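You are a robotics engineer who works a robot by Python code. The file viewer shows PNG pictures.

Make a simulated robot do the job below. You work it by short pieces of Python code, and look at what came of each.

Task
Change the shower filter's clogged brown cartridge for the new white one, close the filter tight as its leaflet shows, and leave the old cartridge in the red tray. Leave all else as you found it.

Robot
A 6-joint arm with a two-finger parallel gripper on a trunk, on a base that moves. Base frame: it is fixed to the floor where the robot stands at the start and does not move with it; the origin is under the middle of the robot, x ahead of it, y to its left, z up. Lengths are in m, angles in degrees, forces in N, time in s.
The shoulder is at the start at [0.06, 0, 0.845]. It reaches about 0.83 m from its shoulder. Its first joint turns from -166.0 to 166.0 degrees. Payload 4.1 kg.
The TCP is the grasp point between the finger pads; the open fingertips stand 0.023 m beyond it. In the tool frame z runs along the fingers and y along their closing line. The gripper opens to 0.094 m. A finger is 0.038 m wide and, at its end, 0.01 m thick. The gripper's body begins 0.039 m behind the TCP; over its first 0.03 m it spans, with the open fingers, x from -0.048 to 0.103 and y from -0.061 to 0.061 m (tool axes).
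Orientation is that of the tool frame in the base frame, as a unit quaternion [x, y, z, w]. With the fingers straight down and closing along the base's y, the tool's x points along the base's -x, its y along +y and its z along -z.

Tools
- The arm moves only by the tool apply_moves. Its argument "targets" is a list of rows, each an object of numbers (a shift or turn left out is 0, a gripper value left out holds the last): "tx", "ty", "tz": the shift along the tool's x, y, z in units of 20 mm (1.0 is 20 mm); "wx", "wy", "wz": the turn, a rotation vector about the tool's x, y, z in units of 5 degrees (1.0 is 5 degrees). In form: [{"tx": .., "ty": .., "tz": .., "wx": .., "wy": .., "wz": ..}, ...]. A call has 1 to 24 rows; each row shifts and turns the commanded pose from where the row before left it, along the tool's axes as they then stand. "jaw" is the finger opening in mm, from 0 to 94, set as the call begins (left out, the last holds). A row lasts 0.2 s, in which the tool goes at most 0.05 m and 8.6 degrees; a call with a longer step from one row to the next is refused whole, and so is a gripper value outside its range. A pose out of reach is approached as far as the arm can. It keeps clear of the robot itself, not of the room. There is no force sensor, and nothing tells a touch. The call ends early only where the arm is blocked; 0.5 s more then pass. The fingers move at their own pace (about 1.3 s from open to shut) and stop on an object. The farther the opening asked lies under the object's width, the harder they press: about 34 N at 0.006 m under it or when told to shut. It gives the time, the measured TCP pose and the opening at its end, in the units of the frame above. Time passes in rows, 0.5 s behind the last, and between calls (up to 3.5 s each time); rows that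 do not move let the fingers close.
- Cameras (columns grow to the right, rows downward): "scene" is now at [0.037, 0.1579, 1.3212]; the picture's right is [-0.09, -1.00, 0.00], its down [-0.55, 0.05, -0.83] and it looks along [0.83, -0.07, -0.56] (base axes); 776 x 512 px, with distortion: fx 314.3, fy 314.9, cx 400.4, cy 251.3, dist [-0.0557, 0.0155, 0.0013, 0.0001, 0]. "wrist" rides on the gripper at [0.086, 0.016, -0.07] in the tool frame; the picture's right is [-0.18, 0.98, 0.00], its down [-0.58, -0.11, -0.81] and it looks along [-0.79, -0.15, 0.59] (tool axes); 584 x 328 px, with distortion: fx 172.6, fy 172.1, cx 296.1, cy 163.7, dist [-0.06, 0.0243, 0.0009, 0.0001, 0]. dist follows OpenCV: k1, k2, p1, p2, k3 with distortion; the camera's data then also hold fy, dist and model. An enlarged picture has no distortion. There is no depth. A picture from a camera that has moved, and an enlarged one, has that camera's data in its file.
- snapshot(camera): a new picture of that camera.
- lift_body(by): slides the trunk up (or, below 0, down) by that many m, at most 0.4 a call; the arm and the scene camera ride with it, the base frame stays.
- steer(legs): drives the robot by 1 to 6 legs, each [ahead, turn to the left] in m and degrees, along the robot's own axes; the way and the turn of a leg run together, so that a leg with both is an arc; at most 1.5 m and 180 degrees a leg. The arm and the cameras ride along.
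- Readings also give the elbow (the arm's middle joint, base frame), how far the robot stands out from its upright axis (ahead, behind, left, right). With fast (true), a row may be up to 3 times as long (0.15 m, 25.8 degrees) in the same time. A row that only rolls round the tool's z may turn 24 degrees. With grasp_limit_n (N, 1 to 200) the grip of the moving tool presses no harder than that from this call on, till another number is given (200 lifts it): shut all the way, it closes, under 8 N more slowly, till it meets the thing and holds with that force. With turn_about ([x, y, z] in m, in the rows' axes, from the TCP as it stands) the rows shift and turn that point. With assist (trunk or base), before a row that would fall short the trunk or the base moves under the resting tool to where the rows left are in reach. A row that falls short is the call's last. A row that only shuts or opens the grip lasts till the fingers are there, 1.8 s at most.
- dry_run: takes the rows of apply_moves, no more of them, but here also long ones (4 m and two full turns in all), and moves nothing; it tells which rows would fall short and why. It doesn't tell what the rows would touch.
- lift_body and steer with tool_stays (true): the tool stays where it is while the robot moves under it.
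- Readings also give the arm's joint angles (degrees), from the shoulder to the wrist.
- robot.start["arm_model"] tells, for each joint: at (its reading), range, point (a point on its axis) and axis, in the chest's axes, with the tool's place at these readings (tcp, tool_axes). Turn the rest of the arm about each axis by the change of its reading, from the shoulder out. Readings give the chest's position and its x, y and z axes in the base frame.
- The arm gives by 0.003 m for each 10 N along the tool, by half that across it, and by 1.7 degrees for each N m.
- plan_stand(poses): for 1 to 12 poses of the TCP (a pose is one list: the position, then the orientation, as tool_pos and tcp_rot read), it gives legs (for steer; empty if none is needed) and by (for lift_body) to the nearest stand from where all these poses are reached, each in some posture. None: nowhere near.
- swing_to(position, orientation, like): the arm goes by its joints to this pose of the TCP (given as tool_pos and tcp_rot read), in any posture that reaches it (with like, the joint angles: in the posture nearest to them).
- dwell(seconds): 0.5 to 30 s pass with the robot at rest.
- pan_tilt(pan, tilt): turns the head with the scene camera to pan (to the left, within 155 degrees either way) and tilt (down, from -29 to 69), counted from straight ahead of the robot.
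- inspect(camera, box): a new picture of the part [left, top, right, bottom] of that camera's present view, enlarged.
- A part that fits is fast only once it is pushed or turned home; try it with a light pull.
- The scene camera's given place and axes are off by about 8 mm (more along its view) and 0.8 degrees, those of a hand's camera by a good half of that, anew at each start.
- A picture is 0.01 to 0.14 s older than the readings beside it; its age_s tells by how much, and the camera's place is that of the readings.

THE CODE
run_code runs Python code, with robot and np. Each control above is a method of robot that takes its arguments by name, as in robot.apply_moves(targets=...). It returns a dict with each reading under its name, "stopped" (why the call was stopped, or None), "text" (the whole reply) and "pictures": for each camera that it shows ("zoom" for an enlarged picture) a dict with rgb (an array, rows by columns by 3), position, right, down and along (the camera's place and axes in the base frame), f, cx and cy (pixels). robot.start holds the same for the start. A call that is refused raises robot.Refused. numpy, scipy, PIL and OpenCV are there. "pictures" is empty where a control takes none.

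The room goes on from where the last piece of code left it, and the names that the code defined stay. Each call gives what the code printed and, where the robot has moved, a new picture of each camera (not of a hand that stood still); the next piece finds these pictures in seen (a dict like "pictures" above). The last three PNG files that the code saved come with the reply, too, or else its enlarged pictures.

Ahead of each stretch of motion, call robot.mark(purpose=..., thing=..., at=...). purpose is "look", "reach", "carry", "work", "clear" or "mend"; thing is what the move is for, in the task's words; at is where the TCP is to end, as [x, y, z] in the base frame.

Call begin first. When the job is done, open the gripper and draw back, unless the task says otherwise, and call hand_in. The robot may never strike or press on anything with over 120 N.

Request:
begin()

```text
The code runs in /workdir/runs/start0.
time_s: 0.0
tool_pos: [0.4071, 0.0114, 1.0497]
tcp_rot: [0.0, 1.0, 0.0, 0.0]
gripper_width: 0.0942
joint angles: [-2.1, -3.8, 0.0, 88.3, 0.0, 95.5, 2.1]
elbow: [0.0728, 0.0042, 1.1605]
trunk travel left (down, up): [-0.275, 0.315]
robot x, y, heading: [-0.0006, 0.0024, 0.0]
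stands out: [0.455, 0.255, 0.276, 0.268]
chest position: [0.0006, 0.0009, 0.8445]
chest axes: [[1.0, 0.0, 0.0], [0.0, 1.0, -0.0001], [0.0, 0.0001, 1.0]]
head pan, tilt: [-5.1, 33.8]
at 0 s; pictures: scene, wrist
```

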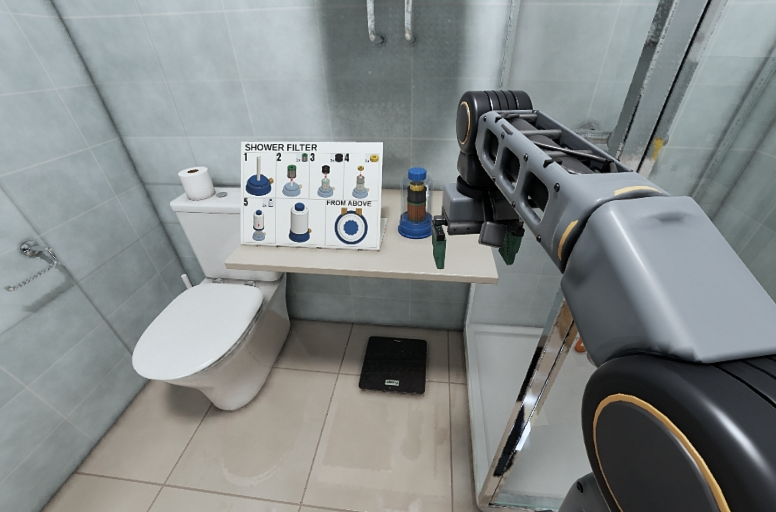

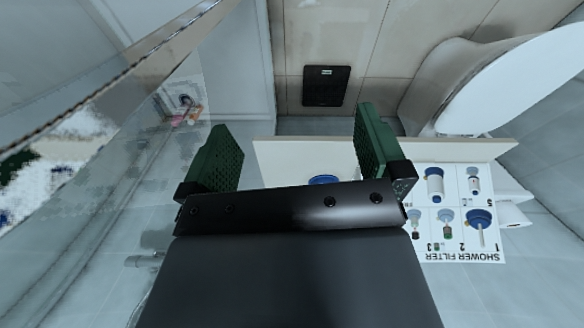

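```python
from PIL import Image
print(robot.start.keys())
print(robot.start['arm_model'])
def sv(p,name):
    Image.fromarray(p['rgb']).save(name)
r=robot.inspect(camera='scene',box=[235,135,390,255]); sv(r['pictures']['zoom'],'a.png'); print(r['text'])
r=robot.inspect(camera='scene',box=[370,150,510,260]); sv(r['pictures']['zoom'],'b.png')
print({k:v for k,v in r['pictures']['zoom'].items() if k!='rgb'})
```

```text
dict_keys(['stopped', 'text', 'time_s', 'tool_pos', 'tcp_rot', 'gripper_width', 'joint angles', 'elbow', 'trunk travel left (down, up)', 'robot x, y, heading', 'stands out', 'chest position', 'chest axes', 'head pan, tilt', 'pictures', 'arm_model'])
{'at': [-2.14, -3.81, 0.0, 88.33, 0.0, 95.48, 2.14], 'range': [[-164.0, 164.0], [-84.0, 118.0], [0.0, 0.0], [2.0, 147.0], [-164.0, 164.0], [-115.0, 115.0], [-172.0, 172.0]], 'point': [[0.06, 0.0, -0.1608], [0.06, -0.0001, 0.0001], [0.0538, -0.0003, 0.0935], [0.0754, 0.0005, 0.314], [0.1792, 0.0044, 0.3603], [0.407, 0.0129, 0.3822], [0.407, 0.0129, 0.3122]], 'axis': [[0.0, 0.0001, -1.0], [-0.0374, 0.9993, 0.0001], [0.0, 0.0, 0.0], [-0.0374, 0.9993, 0.0001], [0.9947, 0.0372, 0.0955], [-0.0373, 0.9993, 0.0], [0.0, 0.0, -1.0]], 'slides': [False, False, False, False, False, False, False], 'tcp': [0.407, 0.0129, 0.2052], 'tool_axes': [[-1.0, 0.0001, 0.0], [0.0001, 1.0, 0.0], [0.0, 0.0, -1.0]]}
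4.18 times; it has an f, cx and cy of its own
{'position': array([0.037 , 0.1579, 1.3212]), 'right': array([-8.860e-02, -9.961e-01,  1.000e-04]), 'down': array([-0.5538,  0.0492, -0.8312]), 'along': array([ 0.828 , -0.0737, -0.5559]), 'f': 1450.4, 'cx': 202.5, 'cy': 472.9, 'age_s': 0.016}
at 0 s; pictures: a.png, b.png
```

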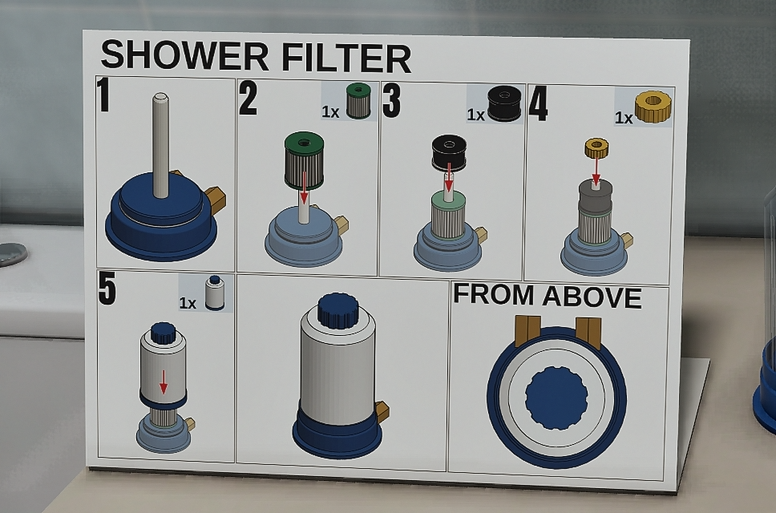

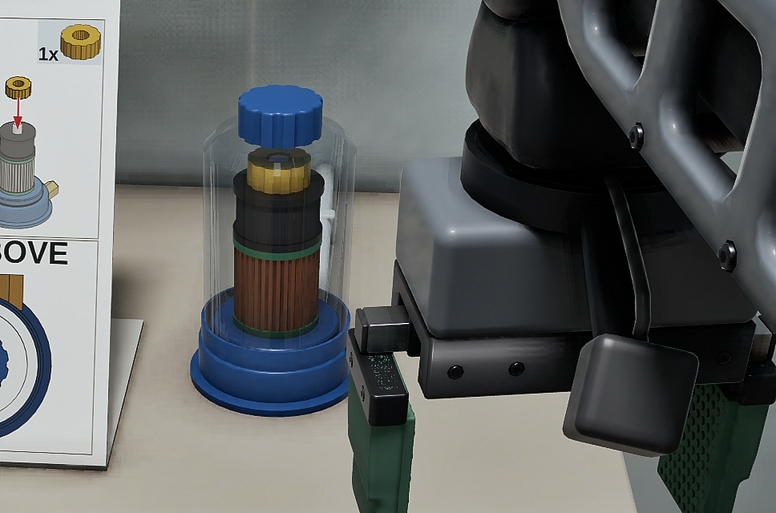

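```python
r=robot.inspect(camera='scene',box=[240,145,320,200]); sv(r['pictures']['zoom'],'a.png'); print(r['text'])
r=robot.inspect(camera='scene',box=[305,145,385,200]); sv(r['pictures']['zoom'],'b.png')
r=robot.inspect(camera='scene',box=[240,195,385,255]); sv(r['pictures']['zoom'],'c.png')
```

```text
9.02 times; it has an f, cx and cy of its own
at 0 s; pictures: a.png, b.png, c.png
```

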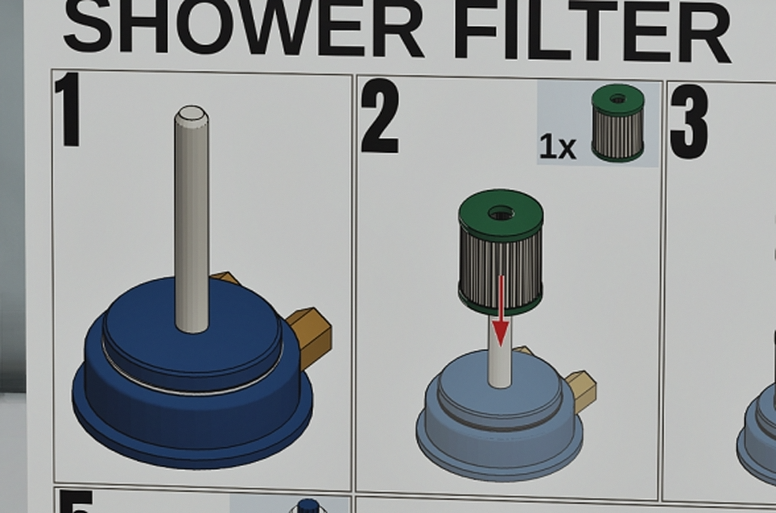

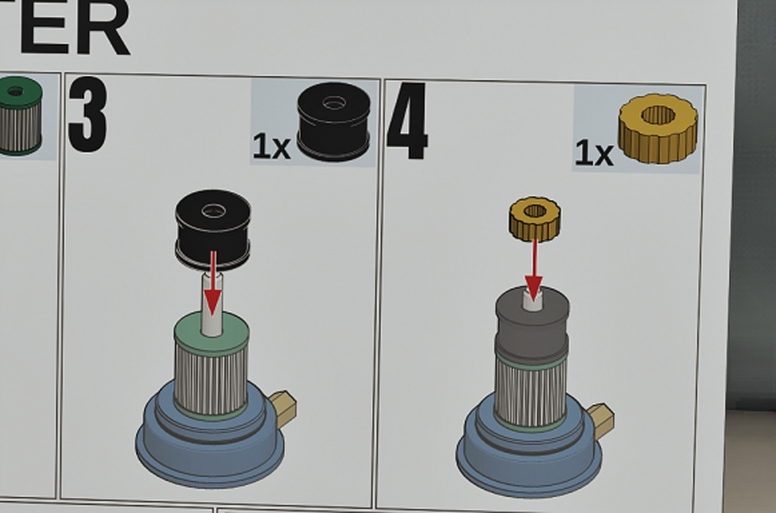

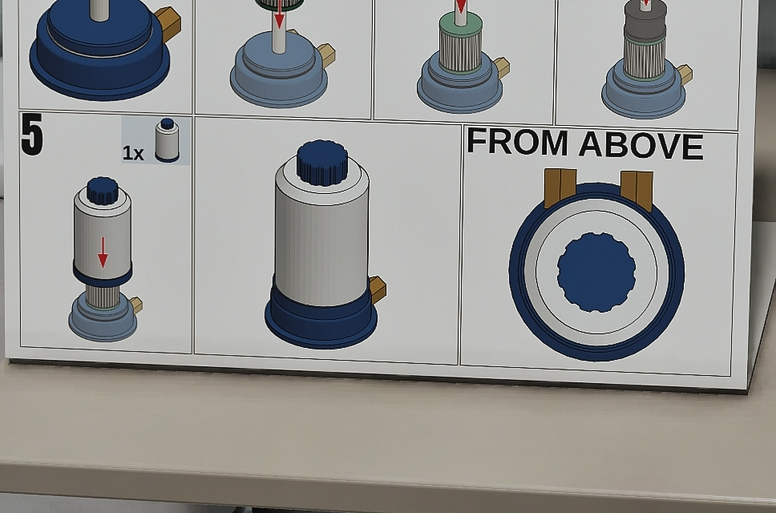

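```python
r=robot.inspect(camera='scene',box=[375,160,465,245]); sv(r['pictures']['zoom'],'a.png'); print(r['text'])
r=robot.inspect(camera='wrist',box=[230,110,430,240]); sv(r['pictures']['zoom'],'b.png')
r=robot.inspect(camera='scene',box=[420,130,640,330]); sv(r['pictures']['zoom'],'c.png')
```

```text
6.00 times; it has an f, cx and cy of its own
at 0 s; pictures: a.png, b.png, c.png
```

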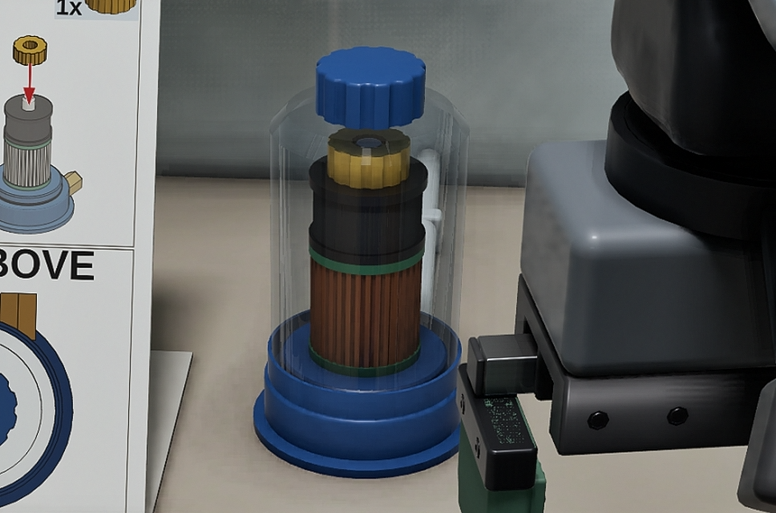

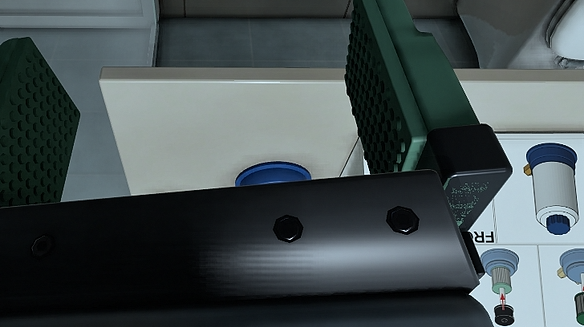

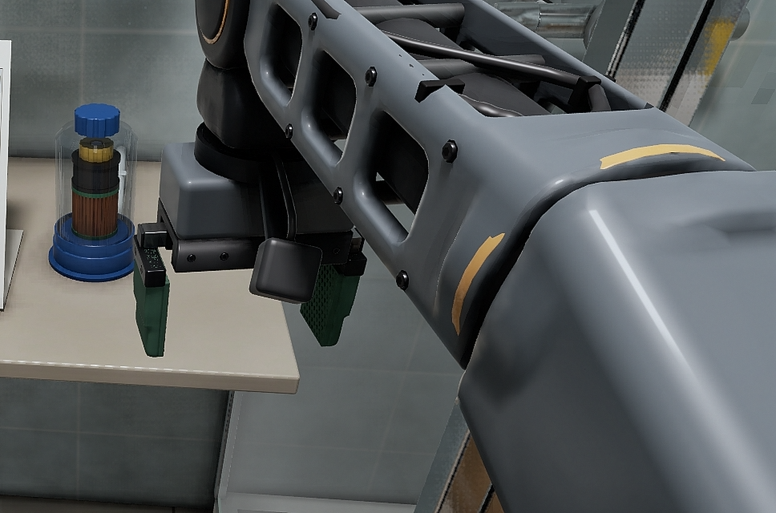

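```python
import cv2
from scipy.spatial.transform import Rotation as R
np.set_printoptions(precision=4,suppress=True)
for c in ('scene','wrist'):
    print({k:v for k,v in robot.start['pictures'][c].items() if k!='rgb'})
def ray(p,u,v):
    if 'dist' in p and p['dist'] is not None:
        K=np.array([[p['f'],0,p['cx']],[0,p.get('fy',p['f']),p['cy']],[0,0,1.]])
        x,y=cv2.undistortPointsIter(np.array([[[u,v]]],float),K,np.array(p['dist'],float),None,None,(3,100,1e-10))[0,0]
    else:
        x=(u-p['cx'])/p['f'];y=(v-p['cy'])/p.get('fy',p['f'])
    d=np.array(p['along'])+x*np.array(p['right'])+y*np.array(p['down'])
    return np.array(p['position'],float),d/np.linalg.norm(d)
def proj(p,X):
    X=np.atleast_2d(np.array(X,float))-np.array(p['position'])
    C=np.stack([X@np.array(p['right']),X@np.array(p['down']),X@np.array(p['along'])],1)
    K=np.array([[p['f'],0,p['cx']],[0,p.get('fy',p['f']),p['cy']],[0,0,1.]])
    d=np.array(p['dist'],float) if p.get('dist') is not None else np.zeros(5)
    return cv2.projectPoints(C,np.zeros(3),np.zeros(3),K,d)[0][:,0]
def tri(*rays):
    A=np.zeros((3,3));b=np.zeros(3)
    for o,d in rays:
        M=np.eye(3)-np.outer(d,d);A+=M;b+=M@o
    X=np.linalg.solve(A,b)
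    return X,[np.linalg.norm(np.cross(X-o,d)) for o,d in rays]
def onz(p,u,v,z):
    o,d=ray(p,u,v);return o+d*(z-o[2])/d[2]
S0=robot.start['pictures']['scene'];W0=robot.start['pictures']['wrist']
print(tri(ray(S0,498,279),ray(W0,253,141)))
print(tri(ray(S0,225,262),ray(W0,519,143)))
print(tri(ray(S0,241,142),ray(W0,506,260)))
robot.mark(purpose='look',thing='new white cartridge and red tray',at=[0.4071,0.0114,1.0497])
r=robot.pan_tilt(pan=65,tilt=33); print(r['text'])
```

```text
{'position': array([0.037 , 0.1579, 1.3212]), 'right': array([-0.0886, -0.9961,  0.0001]), 'down': array([-0.5538,  0.0492, -0.8312]), 'along': array([ 0.828 , -0.0737, -0.5559]), 'f': 314.3, 'cx': 400.4, 'cy': 251.3, 'fy': 314.9, 'dist': array([-0.0557,  0.0155,  0.0013,  0.0001,  0.    ]), 'model': 'radial', 'age_s': 0.016}
{'position': array([0.3211, 0.0304, 1.1202]), 'right': array([ 0.1845,  0.9829, -0.0008]), 'down': array([ 0.5821, -0.1085,  0.8058]), 'along': array([ 0.7919, -0.1491, -0.5922]), 'f': 172.6, 'cx': 296.1, 'cy': 163.7, 'fy': 172.1, 'dist': array([-0.06  ,  0.0243,  0.0009,  0.0001,  0.    ]), 'model': 'radial', 'age_s': 0.035}
(array([ 0.5   , -0.0741,  0.9333]), [np.float64(0.002265841780153804), np.float64(0.0022658417801537725)])
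(array([0.7884, 0.5919, 0.7971]), [np.float64(0.010938291766439094), np.float64(0.010938291766439274)])
(array([1.0468, 0.5654, 1.0619]), [np.float64(0.013772130574977602), np.float64(0.013772130574977715)])
time_s: 1.8
tool_pos: [0.4071, 0.0114, 1.0497]
tcp_rot: [0.0, 1.0, 0.0, 0.0]
gripper_width: 0.0942
joint angles: [-2.1, -3.8, 0.0, 88.3, 0.0, 95.5, 2.1]
elbow: [0.0728, 0.0042, 1.1605]
trunk travel left (down, up): [-0.275, 0.315]
robot x, y, heading: [-0.0006, 0.0024, 0.0]
stands out: [0.455, 0.255, 0.299, 0.268]
chest position: [0.0006, 0.0009, 0.8445]
chest axes: [[1.0, 0.0, 0.0], [0.0, 1.0, -0.0001], [0.0, 0.0001, 1.0]]
head pan, tilt: [65.0, 32.9]
at 2 s; pictures: scene, wrist
```

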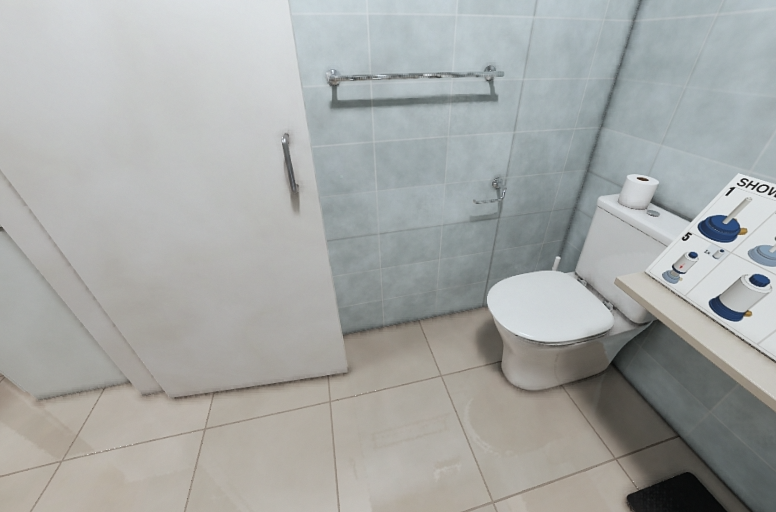

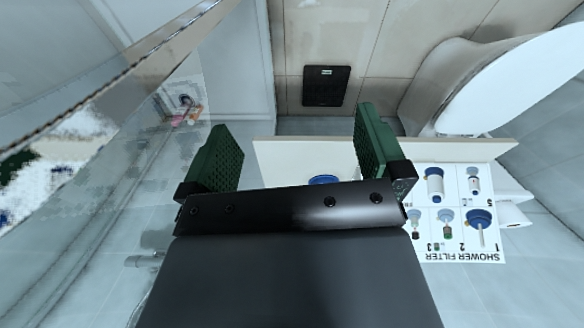

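```python
S1=seen['scene']
r=robot.pan_tilt(pan=145,tilt=30); print(r['text'])
```

```text
time_s: 3.8
tool_pos: [0.4071, 0.0114, 1.0497]
tcp_rot: [0.0, 1.0, 0.0, 0.0]
gripper_width: 0.0942
joint angles: [-2.1, -3.8, 0.0, 88.3, 0.0, 95.5, 2.1]
elbow: [0.0728, 0.0042, 1.1605]
trunk travel left (down, up): [-0.275, 0.315]
robot x, y, heading: [-0.0006, 0.0024, 0.0]
stands out: [0.455, 0.255, 0.311, 0.268]
chest position: [0.0006, 0.0009, 0.8445]
chest axes: [[1.0, 0.0, 0.0], [0.0, 1.0, -0.0001], [0.0, 0.0001, 1.0]]
head pan, tilt: [145.1, 29.9]
at 4 s; pictures: scene, wrist
```

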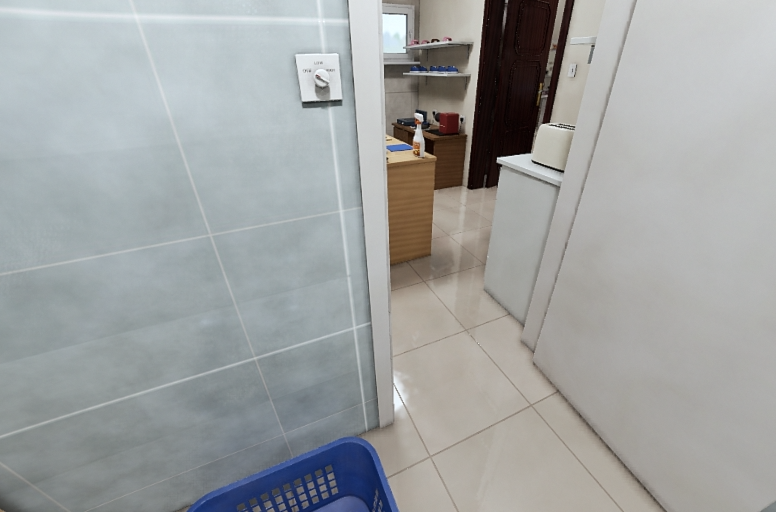

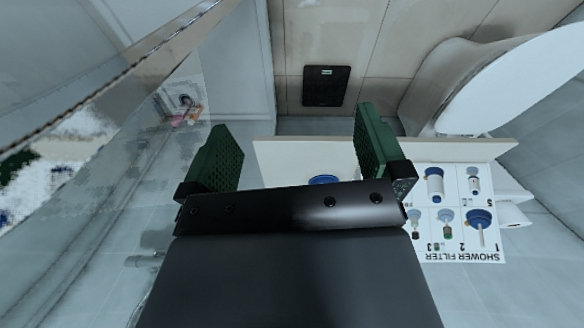

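```python
S2=seen['scene']
r=robot.pan_tilt(pan=-110,tilt=30); print(r['text'])
```

```text
time_s: 7.7
tool_pos: [0.4071, 0.0114, 1.0497]
tcp_rot: [0.0, 1.0, 0.0, 0.0]
gripper_width: 0.0942
joint angles: [-2.1, -3.8, 0.0, 88.3, 0.0, 95.5, 2.1]
elbow: [0.0728, 0.0042, 1.1605]
trunk travel left (down, up): [-0.275, 0.315]
robot x, y, heading: [-0.0006, 0.0024, 0.0]
stands out: [0.455, 0.255, 0.268, 0.268]
chest position: [0.0006, 0.0008, 0.8445]
chest axes: [[1.0, 0.0, 0.0], [0.0, 1.0, -0.0001], [0.0, 0.0001, 1.0]]
head pan, tilt: [-110.1, 29.9]
at 8 s; pictures: scene, wrist
```

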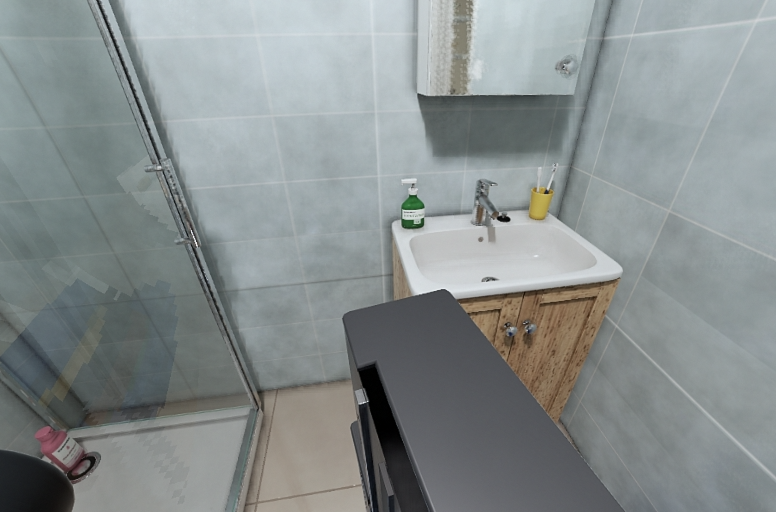

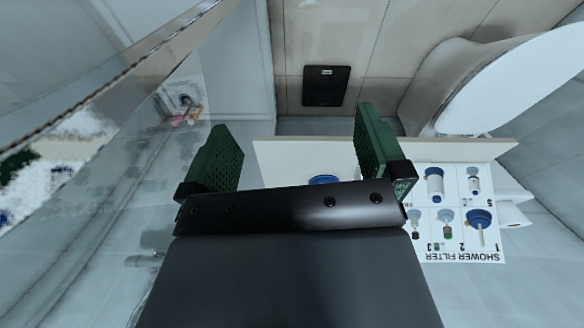

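```python
S3=seen['scene']
r=robot.pan_tilt(pan=-5,tilt=30); print(r['text'])
r=robot.inspect(camera='scene',box=[380,170,530,300]); sv(r['pictures']['zoom'],'a.png'); Za=r['pictures']['zoom']
r=robot.inspect(camera='scene',box=[200,180,350,310]); sv(r['pictures']['zoom'],'b.png'); Zb=r['pictures']['zoom']
r=robot.inspect(camera='wrist',box=[400,120,560,270]); sv(r['pictures']['zoom'],'c.png'); Zc=r['pictures']['zoom']
```

```text
time_s: 9.9
tool_pos: [0.4071, 0.0114, 1.0497]
tcp_rot: [0.0, 1.0, 0.0, 0.0]
gripper_width: 0.0942
joint angles: [-2.1, -3.8, 0.0, 88.3, 0.0, 95.5, 2.1]
elbow: [0.0728, 0.0042, 1.1605]
trunk travel left (down, up): [-0.275, 0.315]
robot x, y, heading: [-0.0006, 0.0024, 0.0]
stands out: [0.455, 0.255, 0.276, 0.268]
chest position: [0.0006, 0.0009, 0.8445]
chest axes: [[1.0, 0.0, 0.0], [0.0, 1.0, -0.0001], [0.0, 0.0001, 1.0]]
head pan, tilt: [-5.0, 29.9]
at 10 s; pictures: scene, wrist, a.png, b.png, c.png
```

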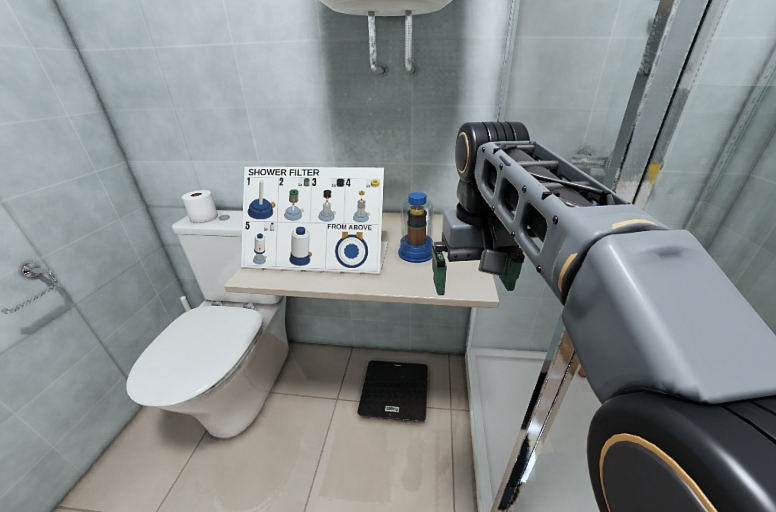

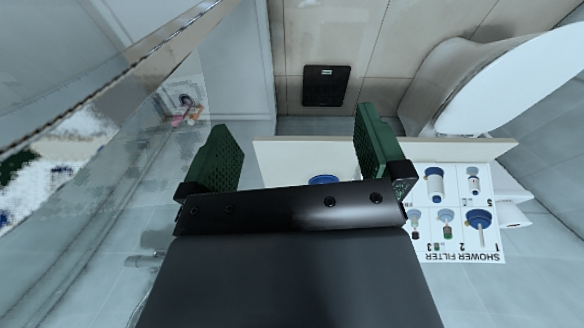

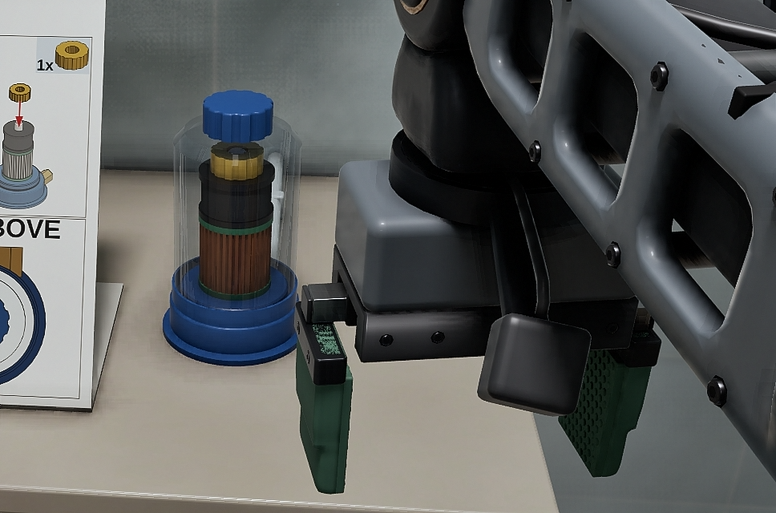

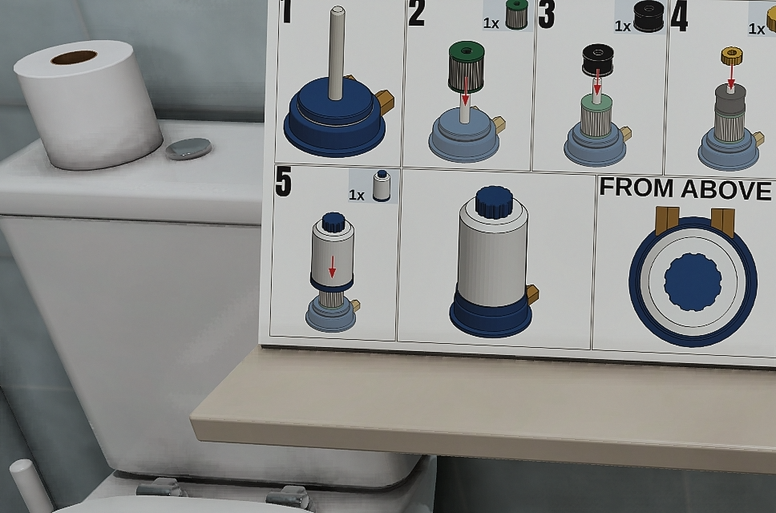

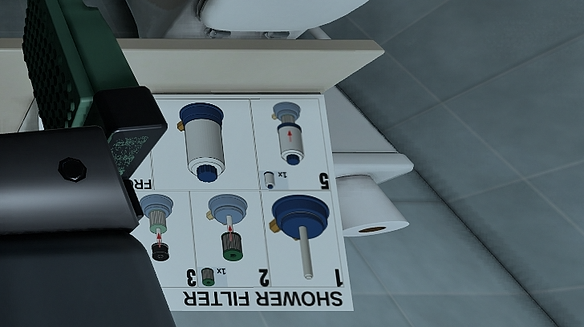

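```python
S4=seen['scene']
for a,b in [((190,419),(385,52)),((259,345),(324,95)),((337,7),(308,277)),((493,196),(207,175)),((333,218),(293,160))]:
    print(tri(ray(Zb,*a),ray(Zc,*b)))
for z in (0.78,0.8,0.82):
    print(z,'FL',onz(Zb,190,419,z),'FR',onz(S4,499,301,z),'base',onz(Za,235,327,z),'back',onz(Za,200,173,z),'leafR',onz(Za,93,410,z),'leaf back',onz(Za,123,284,z))
# floor points
for uv in [(465,355),(289,343),(359,415),(426,421),(428,365),(472,500),(213,437)]:
    print(uv,onz(S4,*uv,0))
```

```text
(array([0.7925, 0.5966, 0.7938]), [np.float64(0.008571667184580578), np.float64(0.008571667184580193)])
(array([0.8773, 0.5757, 0.8013]), [np.float64(0.009245362637651685), np.float64(0.009245362637651803)])
(array([1.0242, 0.5132, 1.0251]), [np.float64(0.010395460148079332), np.float64(0.01039546014807903)])
(array([0.9204, 0.3897, 0.8996]), [np.float64(0.01201033452733634), np.float64(0.012010334527336209)])
(array([0.9252, 0.5165, 0.8834]), [np.float64(0.011844504839003768), np.float64(0.011844504839003914)])
0.78 FL [0.8273 0.6141 0.78  ] FR [ 0.6911 -0.1727  0.78  ] base [0.9734 0.0187 0.78  ] back [1.3218 0.0122 0.78  ] leafR [0.8529 0.1487 0.78  ] leaf back [1.063  0.1135 0.78  ]
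0.8 FL [0.7985 0.5975 0.8   ] FR [ 0.6673 -0.1606  0.8   ] base [0.9393 0.0238 0.8   ] back [1.275  0.0175 0.8   ] leafR [0.8232 0.149  0.8   ] leaf back [1.0257 0.1151 0.8   ]
0.82 FL [0.7697 0.5808 0.82  ] FR [ 0.6435 -0.1486  0.82  ] base [0.9052 0.0289 0.82  ] back [1.2282 0.0228 0.82  ] leafR [0.7935 0.1494 0.82  ] leaf back [0.9883 0.1167 0.82  ]
(465, 355) [ 1.1891 -0.2948  0.    ]
(289, 343) [1.359  0.6751 0.    ]
(359, 415) [0.8922 0.2689 0.    ]
(426, 421) [ 0.8382 -0.026   0.    ]
(428, 365) [ 1.1415 -0.0843  0.    ]
(472, 500) [ 0.5236 -0.145   0.    ]
(213, 437) [ 0.8362  0.8877 -0.    ]
at 10 s; pictures: none, as the robot has not moved
```

```python
robot.mark(purpose='look',thing='new white cartridge and red tray',at=[0.4071,0.0114,1.33])
r=robot.lift_body(by=0.28); print(r['text'])
```

```text
time_s: 13.8
tool_pos: [0.4066, 0.0131, 1.3301]
tcp_rot: [0.0, 1.0, 0.0, 0.0]
gripper_width: 0.0942
joint angles: [-2.2, -3.8, 0.0, 88.1, 0.0, 95.8, 2.2]
elbow: [0.0752, -0.0001, 1.4364]
trunk travel left (down, up): [-0.555, 0.035]
robot x, y, heading: [-0.0006, 0.0024, 0.0]
stands out: [0.455, 0.255, 0.276, 0.268]
chest position: [-0.001, -0.0009, 1.1232]
chest axes: [[1.0, 0.0, 0.0], [0.0, 1.0, -0.0001], [0.0, 0.0001, 1.0]]
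head pan, tilt: [-5.0, 29.9]
at 14 s; pictures: scene, wrist
```

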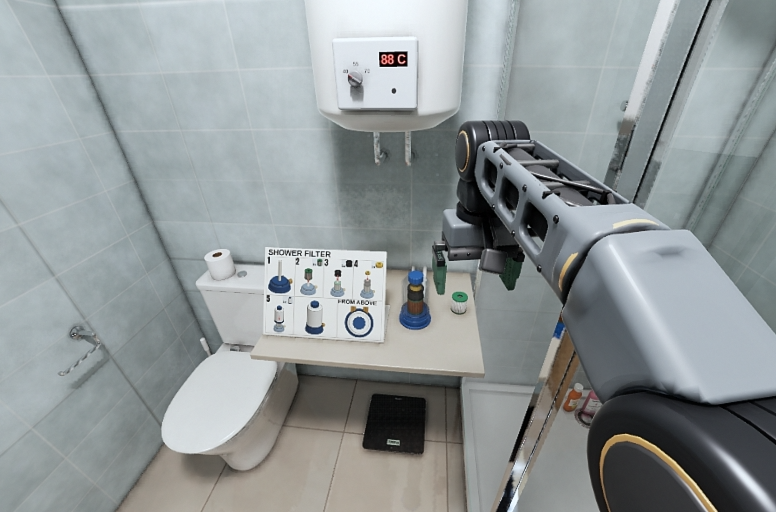

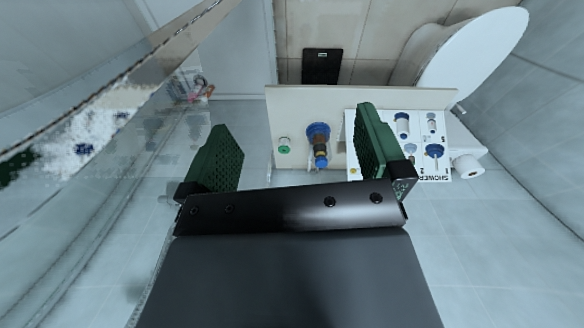

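```python
S5=seen['scene'];W5=seen['wrist']
r=robot.inspect(camera='scene',box=[375,250,495,345]); sv(r['pictures']['zoom'],'a.png'); Z5a=r['pictures']['zoom']
r=robot.inspect(camera='scene',box=[230,220,500,390]); sv(r['pictures']['zoom'],'b.png'); Z5b=r['pictures']['zoom']
r=robot.inspect(camera='wrist',box=[260,105,370,185]); sv(r['pictures']['zoom'],'c.png'); Z5c=r['pictures']['zoom']
```

```text
at 14 s; pictures: a.png, b.png, c.png
```

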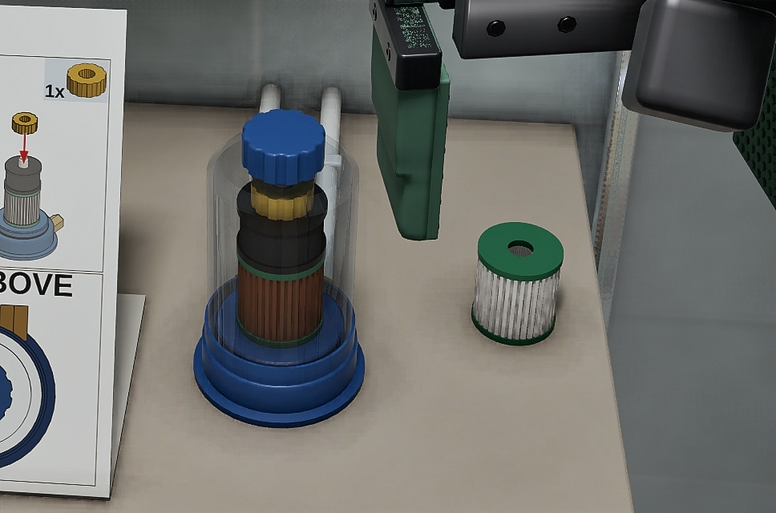

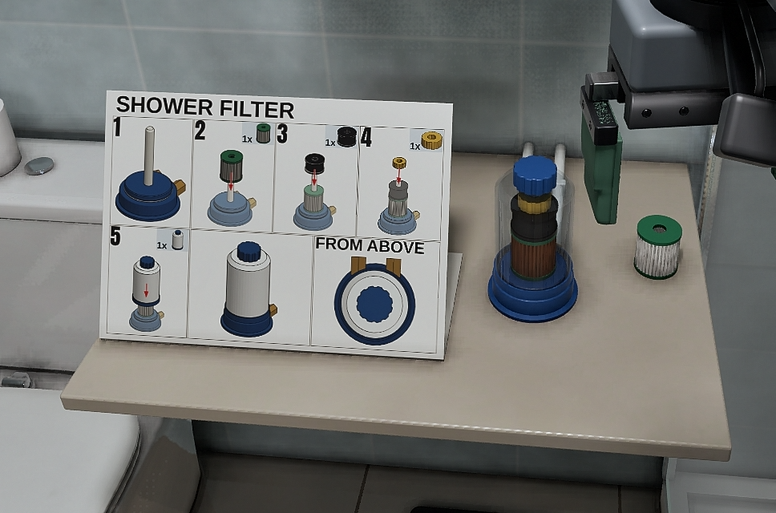

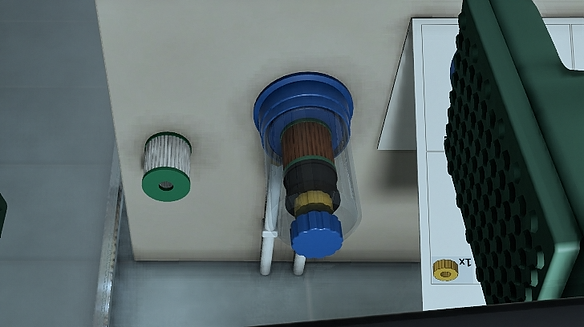

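```python
print('knob top',tri(ray(Za,238,102),ray(Z5a,283,131)))
print('knob top w',tri(ray(Z5c,317,242),ray(Z5a,283,131)))
print('cart top',tri(ray(Z5c,166,185),ray(Z5a,520,248)))
print('FL',tri(ray(Zb,190,419),ray(Z5b,61,396)))
print('FR',tri(ray(S4,499,301),ray(Z5b,731,448)))
print('leaf TL',tri(ray(S4,244.5,167),ray(Z5b,107,90)))
print('leaf TR',tri(ray(S4,384,168),ray(Z5b,453,103)))
print('leaf BR',tri(ray(Za,93,408),ray(Z5a,110,497)))
print('leaf back',tri(ray(Za,123,284),ray(Z5a,146,295)))
print('pipe end',tri(ray(S4,381,70),ray(S5,383,154)),tri(ray(S4,411,69),ray(S5,411,160)))
print('pipe top',tri(ray(S4,371,13),ray(S5,376,132)),tri(ray(S4,409,13),ray(S5,408,132)))
print('back right',onz(Z5a,577,123,0.8), onz(Z5a,130,103,0.8))
r=robot.inspect(camera='scene',box=[290,0,490,175]); sv(r['pictures']['zoom'],'a.png')
Image.fromarray(S2['rgb'][0:280,360:600]).resize((960,1120),Image.LANCZOS).save('b.png')
```

```text
knob top (array([0.9041, 0.0308, 1.0143]), [np.float64(0.000977139632515987), np.float64(0.0009771396325159033)])
knob top w (array([0.8737, 0.0307, 1.0193]), [np.float64(0.013182172081904166), np.float64(0.01318217208190419)])
cart top (array([ 0.7029, -0.071 ,  1.066 ]), [np.float64(0.008207571626504618), np.float64(0.008207571626504621)])
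FL (array([0.7904, 0.5895, 0.8067]), [np.float64(0.0028509114242702333), np.float64(0.0028509114242703287)])
FR (array([ 0.6482, -0.1516,  0.8158]), [np.float64(0.0005669803836474386), np.float64(0.0005669803836473091)])
leaf TL (array([1.0107, 0.5412, 1.0841]), [np.float64(0.0026147949623497417), np.float64(0.002614794962349618)])
leaf TR (array([0.9396, 0.1247, 1.0865]), [np.float64(0.0010296686915219461), np.float64(0.001029668691521951)])
leaf BR (array([0.7977, 0.1483, 0.819 ]), [np.float64(0.0009610929813450812), np.float64(0.0009610929813451241)])
leaf back (array([0.9886, 0.1151, 0.8198]), [np.float64(0.0016344482915044253), np.float64(0.0016344482915044247)])
pipe end (array([1.2307, 0.1177, 1.3387]), [np.float64(0.00020232634022816063), np.float64(0.0002023263402281739)]) (array([1.123 , 0.0277, 1.3405]), [np.float64(0.002073655787004953), np.float64(0.0020736557870050226)])
pipe top (array([0.9663, 0.1461, 1.4595]), [np.float64(0.0012052719900068262), np.float64(0.0012052719900068082)]) (array([0.9586, 0.0556, 1.4593]), [np.float64(0.0002361615764366845), np.float64(0.00023616157643665267)])
back right [ 1.2075 -0.2688  0.8   ] [1.2723 0.1107 0.8   ]
at 14 s; pictures: a.png, b.png
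```

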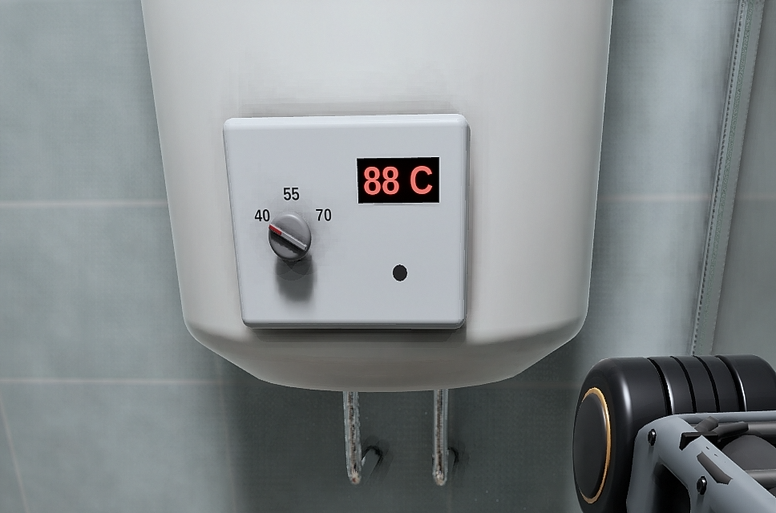

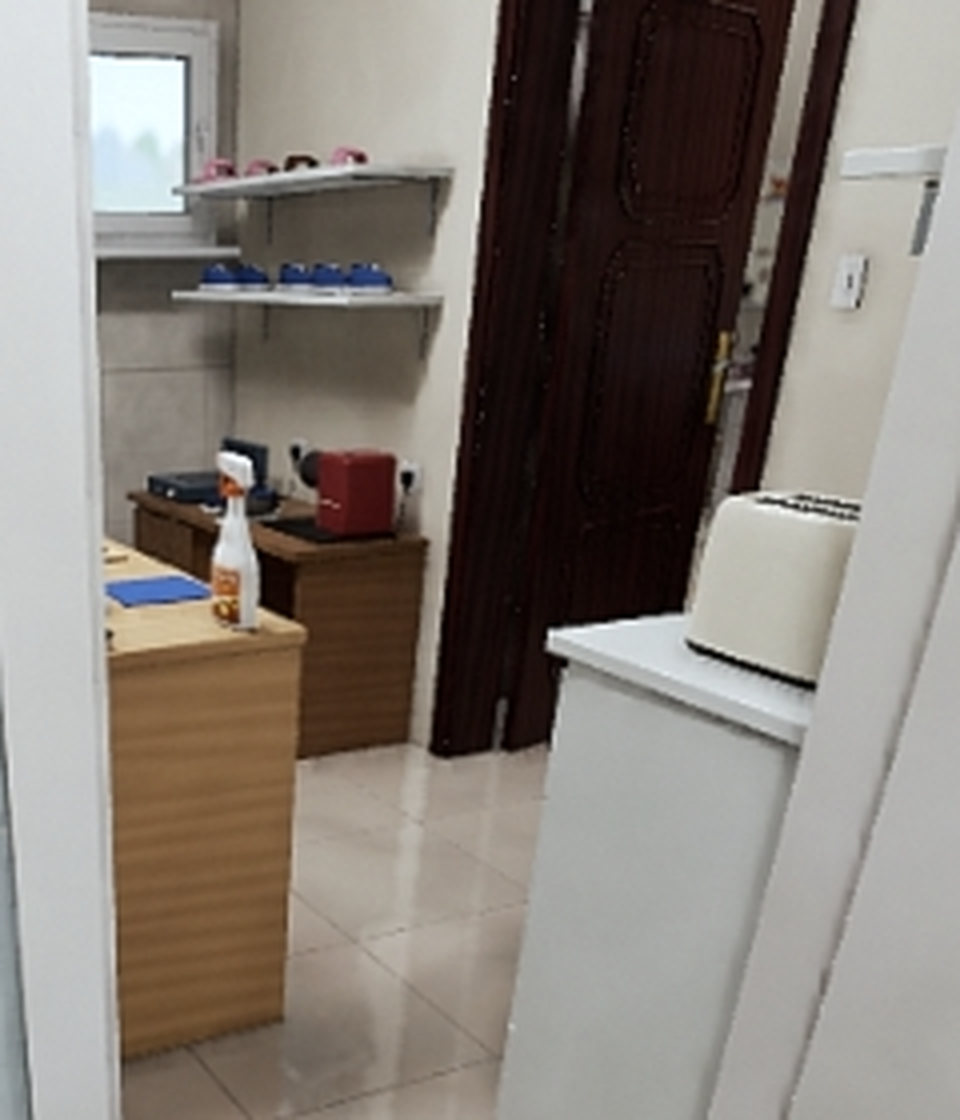

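```python
th=np.radians(-10.9)
U=np.array([np.cos(th),np.sin(th),0]);V=np.array([-np.sin(th),np.cos(th),0]);Zz=np.array([0,0,1.])
def uv(X): X=np.array(X);return np.array([X@U,X@V,X[2]])
def xy(u,v,z=0): return u*U+v*V+z*Zz
for nm,p,a,z in [('tray edge',S0,(478,508),0),('tray edge',S0,(464,330),0),('tray edge',S0,(468,400),0),('post',S0,(490,500),0.08),('toilet front',S4,(128,390),0.42),('toilet right',S4,(255,345),0.42),('scale',S4,(359,415),0.02),('scale',S4,(426,421),0.02),('cart',Z5a,(514,315),0.818),('filter',Z5a,(280,366),0.82),('back',Z5a,(577,123),0.818),('shower front',S3,(240,505),0.05),('shower front',S3,(262,410),0.05)]:
    print(nm,onz(p,*a,z),uv(onz(p,*a,z)))
o,d=ray(S4,495,122); t=(0.42-o[0])/d[0]; print('wrist top',o+t*d)
Image.fromarray(S0['rgb'][300:512,400:640]).resize((960,848),Image.LANCZOS).save('b.png')
def pose(u,v,z,yaw=-10.9):
    q=(R.from_euler('z',yaw,degrees=True)*R.from_quat([0,1,0,0])).as_quat()
    return list(xy(u,v,z))+list(q)
print(robot.plan_stand(poses=[pose(.882,.2,1.15),pose(.882,.2,.88),pose(.96,.05,.86),pose(.73,.05,.84)])['text'])
```

```text
tray edge [ 0.3949 -0.1435 -0.    ] [ 0.4149 -0.0662 -0.    ]
tray edge [ 1.1965 -0.2982  0.    ] [ 1.2313 -0.0665  0.    ]
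tray edge [ 0.791  -0.2124  0.    ] [ 0.8169 -0.059   0.    ]
post [ 0.3907 -0.171   0.08  ] [ 0.416  -0.0941  0.08  ]
toilet front [0.765  1.0129 0.42  ] [0.5597 1.1393 0.42  ]
toilet right [0.9407 0.6414 0.42  ] [0.8025 0.8078 0.42  ]
scale [0.8793 0.2673 0.02  ] [0.8129 0.4287 0.02  ]
scale [ 0.8261 -0.0232  0.02  ] [0.8156 0.1334 0.02  ]
cart [ 0.9459 -0.146   0.818 ] [0.9564 0.0355 0.818 ]
filter [0.9056 0.0269 0.82  ] [0.8842 0.1977 0.82  ]
back [ 1.1814 -0.2592  0.818 ] [ 1.2091 -0.0312  0.818 ]
shower front [ 0.265  -0.5588  0.05  ] [ 0.3659 -0.4986  0.05  ]
shower front [ 0.1945 -0.9117  0.05  ] [ 0.3634 -0.8584  0.05  ]
wrist top [0.42   0.0123 1.2779]
legs: [[0.0, 18.4], [0.4743, 0.0], [0.0, -18.4]]
by: 0.0
at 14 s; pictures: scene, wrist, b.png
```

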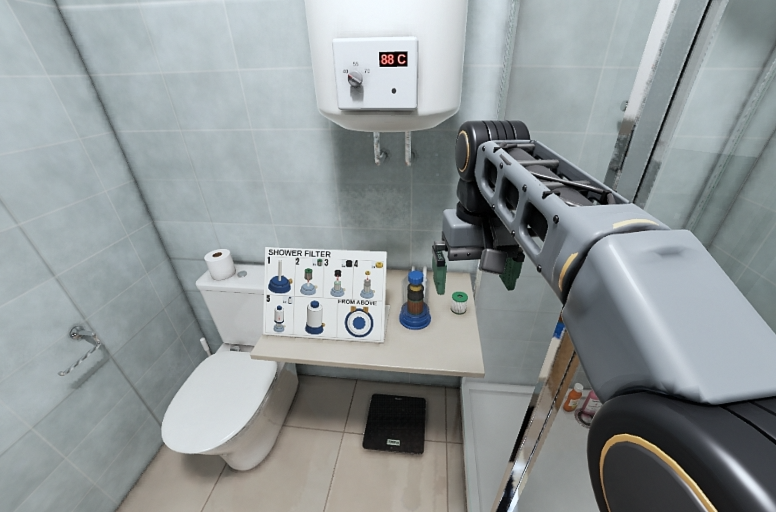

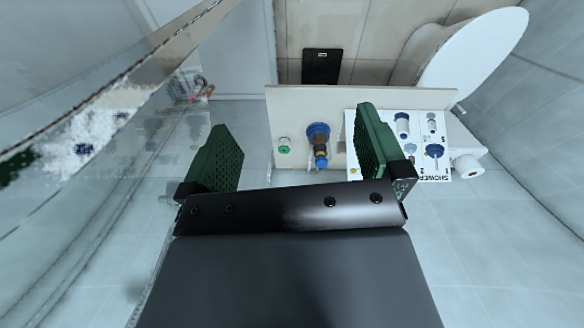

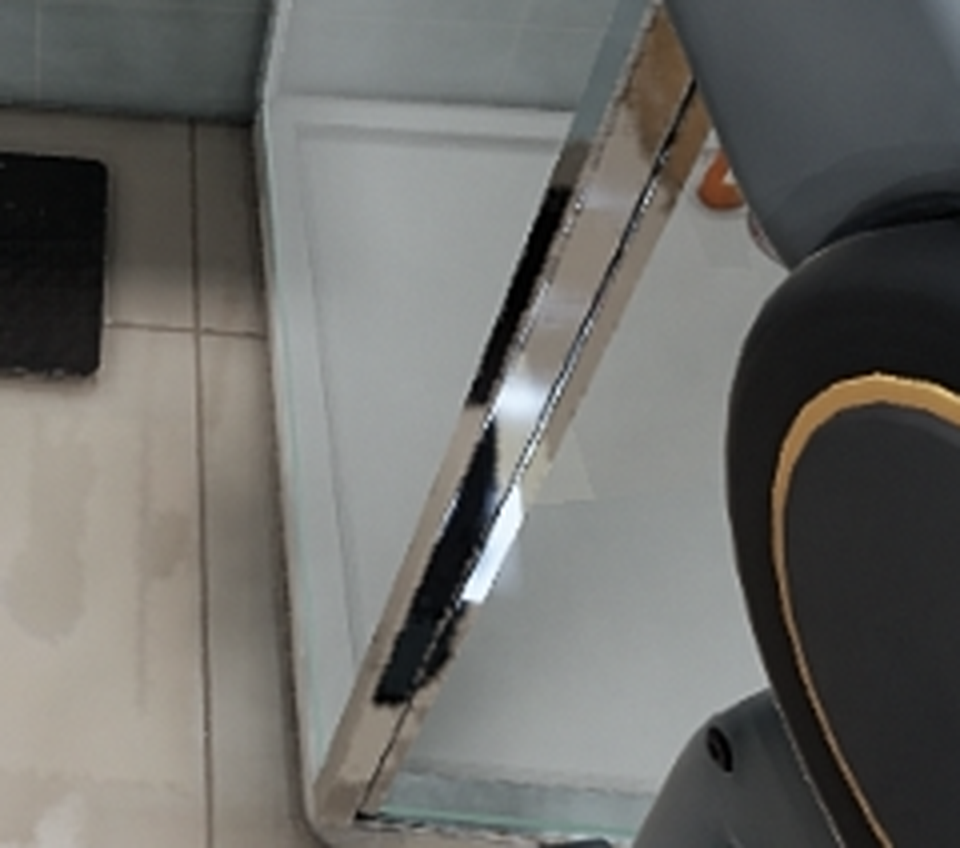

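```python
from scipy.optimize import least_squares
def sim(legs,x=-0.0006,y=0.0024,h=0.):
    out=[]
    for d,t in legs:
        for i in range(50):
            h+=t/100;x+=d/50*np.cos(np.radians(h));y+=d/50*np.sin(np.radians(h));h+=t/100
            out.append((x,y,h))
    return np.array(out)
tg=xy(0.37,0.29)
def f(p):
    e=sim([[p[0],p[1]],[p[0],p[2]]])[-1];return [e[0]-tg[0],e[1]-tg[1],(e[2]+12)/100]
p=least_squares(f,[.25,50,-60]).x;print(p)
P=sim([[p[0],p[1]],[p[0],p[2]]])
print('min dist to shower corner',np.min(np.hypot(P[:,0]-xy(.38,-.065)[0],P[:,1]-xy(.38,-.065)[1])))
hand=[uv([x+.407*np.cos(np.radians(h)),y+.407*np.sin(np.radians(h)),0])[:2] for x,y,h in P[::11]];print(np.array(hand))
robot.mark(purpose='reach',thing='shower filter cover',at=[0.815,0.14,1.18])
r=robot.lift_body(by=-0.15); print(r['tool_pos'],r['stopped'])
r=robot.steer(legs=[[float(p[0]),float(p[1])],[float(p[0]),float(p[2])]]); print(r['text'])
r=robot.pan_tilt(pan=-18,tilt=42); print(r['text'])
```

```text
[  0.2486  59.7282 -71.7282]
min dist to shower corner 0.28349418326492803
[[0.4018 0.0885]
 [0.4237 0.1942]
 [0.421  0.3021]
 [0.3938 0.4066]
 [0.3436 0.5022]
 [0.3818 0.544 ]
 [0.5043 0.5228]
 [0.6163 0.469 ]
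 [0.7096 0.3867]
 [0.7769 0.2822]]
[0.4071, 0.0132, 1.1806] None
time_s: 20.3
tool_pos: [0.4406, 0.0923, 1.1803]
tcp_rot: [-0.094, 0.996, 0.0, 0.0]
gripper_width: 0.0942
joint angles: [-2.1, -3.9, 0.0, 88.3, 0.0, 95.5, 2.1]
elbow: [0.1199, 0.0167, 1.2871]
trunk travel left (down, up): [-0.405, 0.185]
robot x, y, heading: [0.0404, 0.0033, 10.6]
stands out: [0.455, 0.256, 0.276, 0.268]
chest position: [0.0443, 0.0055, 0.9748]
chest axes: [[0.9824, 0.1867, 0.0], [-0.1867, 0.9824, -0.0001], [0.0, 0.0001, 1.0]]
head pan, tilt: [-5.0, 29.9]
stopped in leg 1: the robot was blocked (the scanner: something stands in the base's way); the commanded pose is now the measured one
time_s: 21.4
tool_pos: [0.4406, 0.0923, 1.1803]
tcp_rot: [-0.094, 0.996, 0.0, 0.0]
gripper_width: 0.0942
joint angles: [-2.1, -3.9, 0.0, 88.3, 0.0, 95.5, 2.1]
elbow: [0.1199, 0.0167, 1.2871]
trunk travel left (down, up): [-0.405, 0.185]
robot x, y, heading: [0.0404, 0.0033, 10.6]
stands out: [0.455, 0.256, 0.272, 0.268]
chest position: [0.0443, 0.0055, 0.9748]
chest axes: [[0.9824, 0.1869, 0.0], [-0.1869, 0.9824, -0.0001], [0.0, 0.0001, 1.0]]
head pan, tilt: [-18.0, 42.0]
at 21 s; pictures: scene, wrist
```

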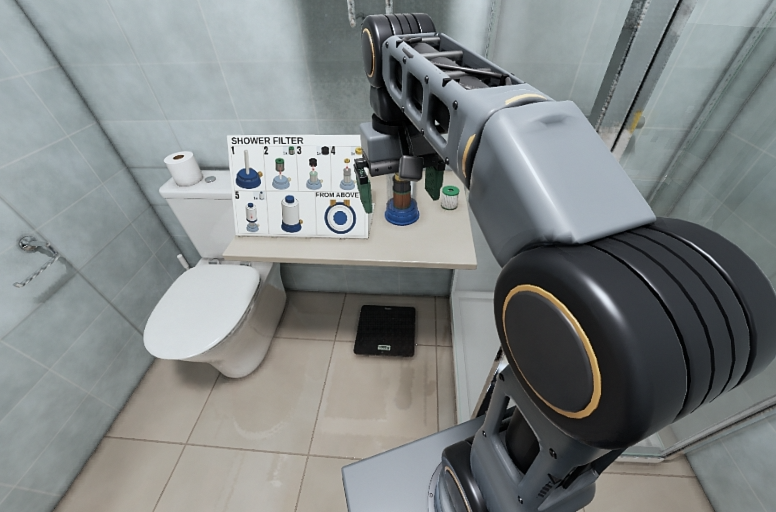

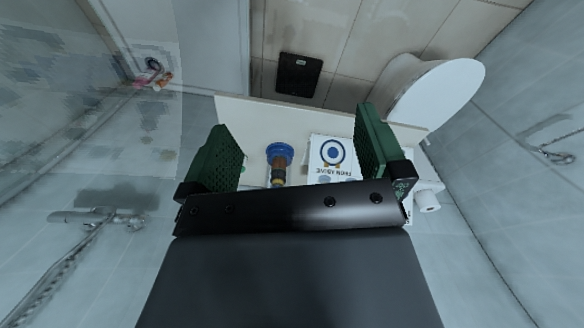

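```python
S6=seen['scene'];W6=seen['wrist']
robot.mark(purpose='look',thing='floor in front of the base',at=[0.4406,0.0923,1.1803])
r=robot.pan_tilt(pan=-18,tilt=69); print(r['text'])
```

```text
time_s: 22.7
tool_pos: [0.4406, 0.0923, 1.1803]
tcp_rot: [-0.094, 0.996, 0.0, 0.0]
gripper_width: 0.0942
joint angles: [-2.1, -3.9, 0.0, 88.3, 0.0, 95.5, 2.1]
elbow: [0.1199, 0.0167, 1.2871]
trunk travel left (down, up): [-0.405, 0.185]
robot x, y, heading: [0.0404, 0.0033, 10.6]
stands out: [0.455, 0.256, 0.274, 0.268]
chest position: [0.0443, 0.0055, 0.9748]
chest axes: [[0.9824, 0.1868, 0.0], [-0.1868, 0.9824, -0.0001], [0.0, 0.0001, 1.0]]
head pan, tilt: [-18.0, 68.7]
at 23 s; pictures: scene, wrist
```

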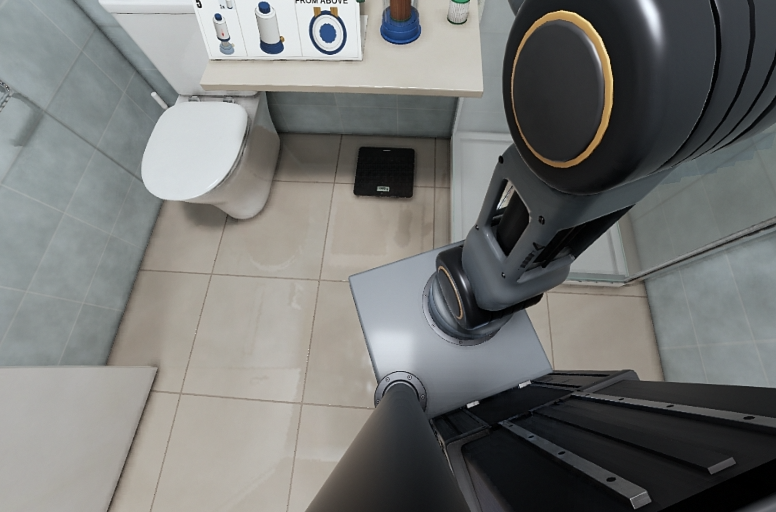

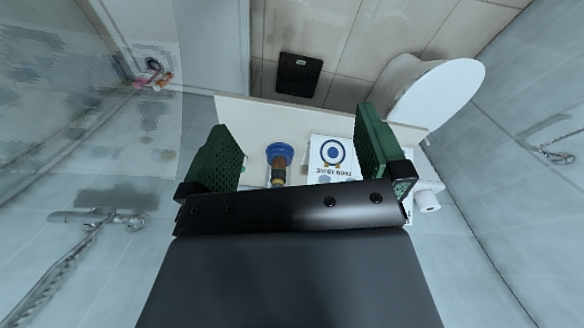

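```python
S7=seen['scene']
for nm,p,a,z in [('plate FL',S7,(349,277),0.81),('plate BL',S7,(378,385),0.81),('plate BR',S7,(553,370),.81),('shower front',S7,(560,285),0.),('shower front',S7,(630,287),0.),('shower side',S7,(452,240),0),('door',S7,(158,367),2*0),
  ('basket',S2,(362,438),0.25),('basket',S2,(200,500),0.25),('basket',S2,(395,505),0.25),('basket',S2,(362,438),0.4),('basket',S2,(395,505),0.4),('wall',S2,(385,428),0),('wall',S2,(290,460),0),('door',S1,(348,372),0),('door',S1,(170,397),0),('sink',S3,(620,272),.85),('sink',S3,(410,298),.85)]:
    print(nm,onz(p,*a,z),uv(onz(p,*a,z)))
```

```text
plate FL [0.2015 0.2267 0.81  ] [0.155  0.2607 0.81  ]
plate BL [-0.0009  0.1902  0.81  ] [-0.0369  0.1865  0.81  ]
plate BR [-0.0178 -0.1227  0.81  ] [ 0.0058 -0.1239  0.81  ]
shower front [ 0.2958 -0.6365  0.    ] [ 0.4109 -0.569   0.    ]
shower front [ 0.2423 -0.9693  0.    ] [ 0.4212 -0.906   0.    ]
shower side [ 0.5827 -0.1764  0.    ] [ 0.6055 -0.0631  0.    ]
door [0.1585 1.1846 0.    ] [-0.0684  1.1932  0.    ]
basket [-0.7066  0.4579  0.25  ] [-0.7805  0.316   0.25  ]
basket [-0.8138 -0.0289  0.25  ] [-0.7936 -0.1822  0.25  ]
basket [-0.48    0.4405  0.25  ] [-0.5546  0.3418  0.25  ]
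basket [-0.628   0.4253  0.4   ] [-0.6971  0.2989  0.4   ]
basket [-0.4329  0.4103  0.4   ] [-0.5027  0.321   0.4   ]
wall [-0.8193  0.6154  0.    ] [-0.9209  0.4494  0.    ]
wall [-0.922   0.2314  0.    ] [-0.9491  0.0529  0.    ]
door [0.1539 1.2325 0.    ] [-0.0819  1.2393  0.    ]
door [-0.6389  1.4392  0.    ] [-0.8996  1.2924  0.    ]
sink [-0.9175 -0.3886  0.85  ] [-0.8274 -0.5551  0.85  ]
sink [-0.3233 -0.4865  0.85  ] [-0.2254 -0.5388  0.85  ]
at 23 s; pictures: none, as the robot has not moved
```

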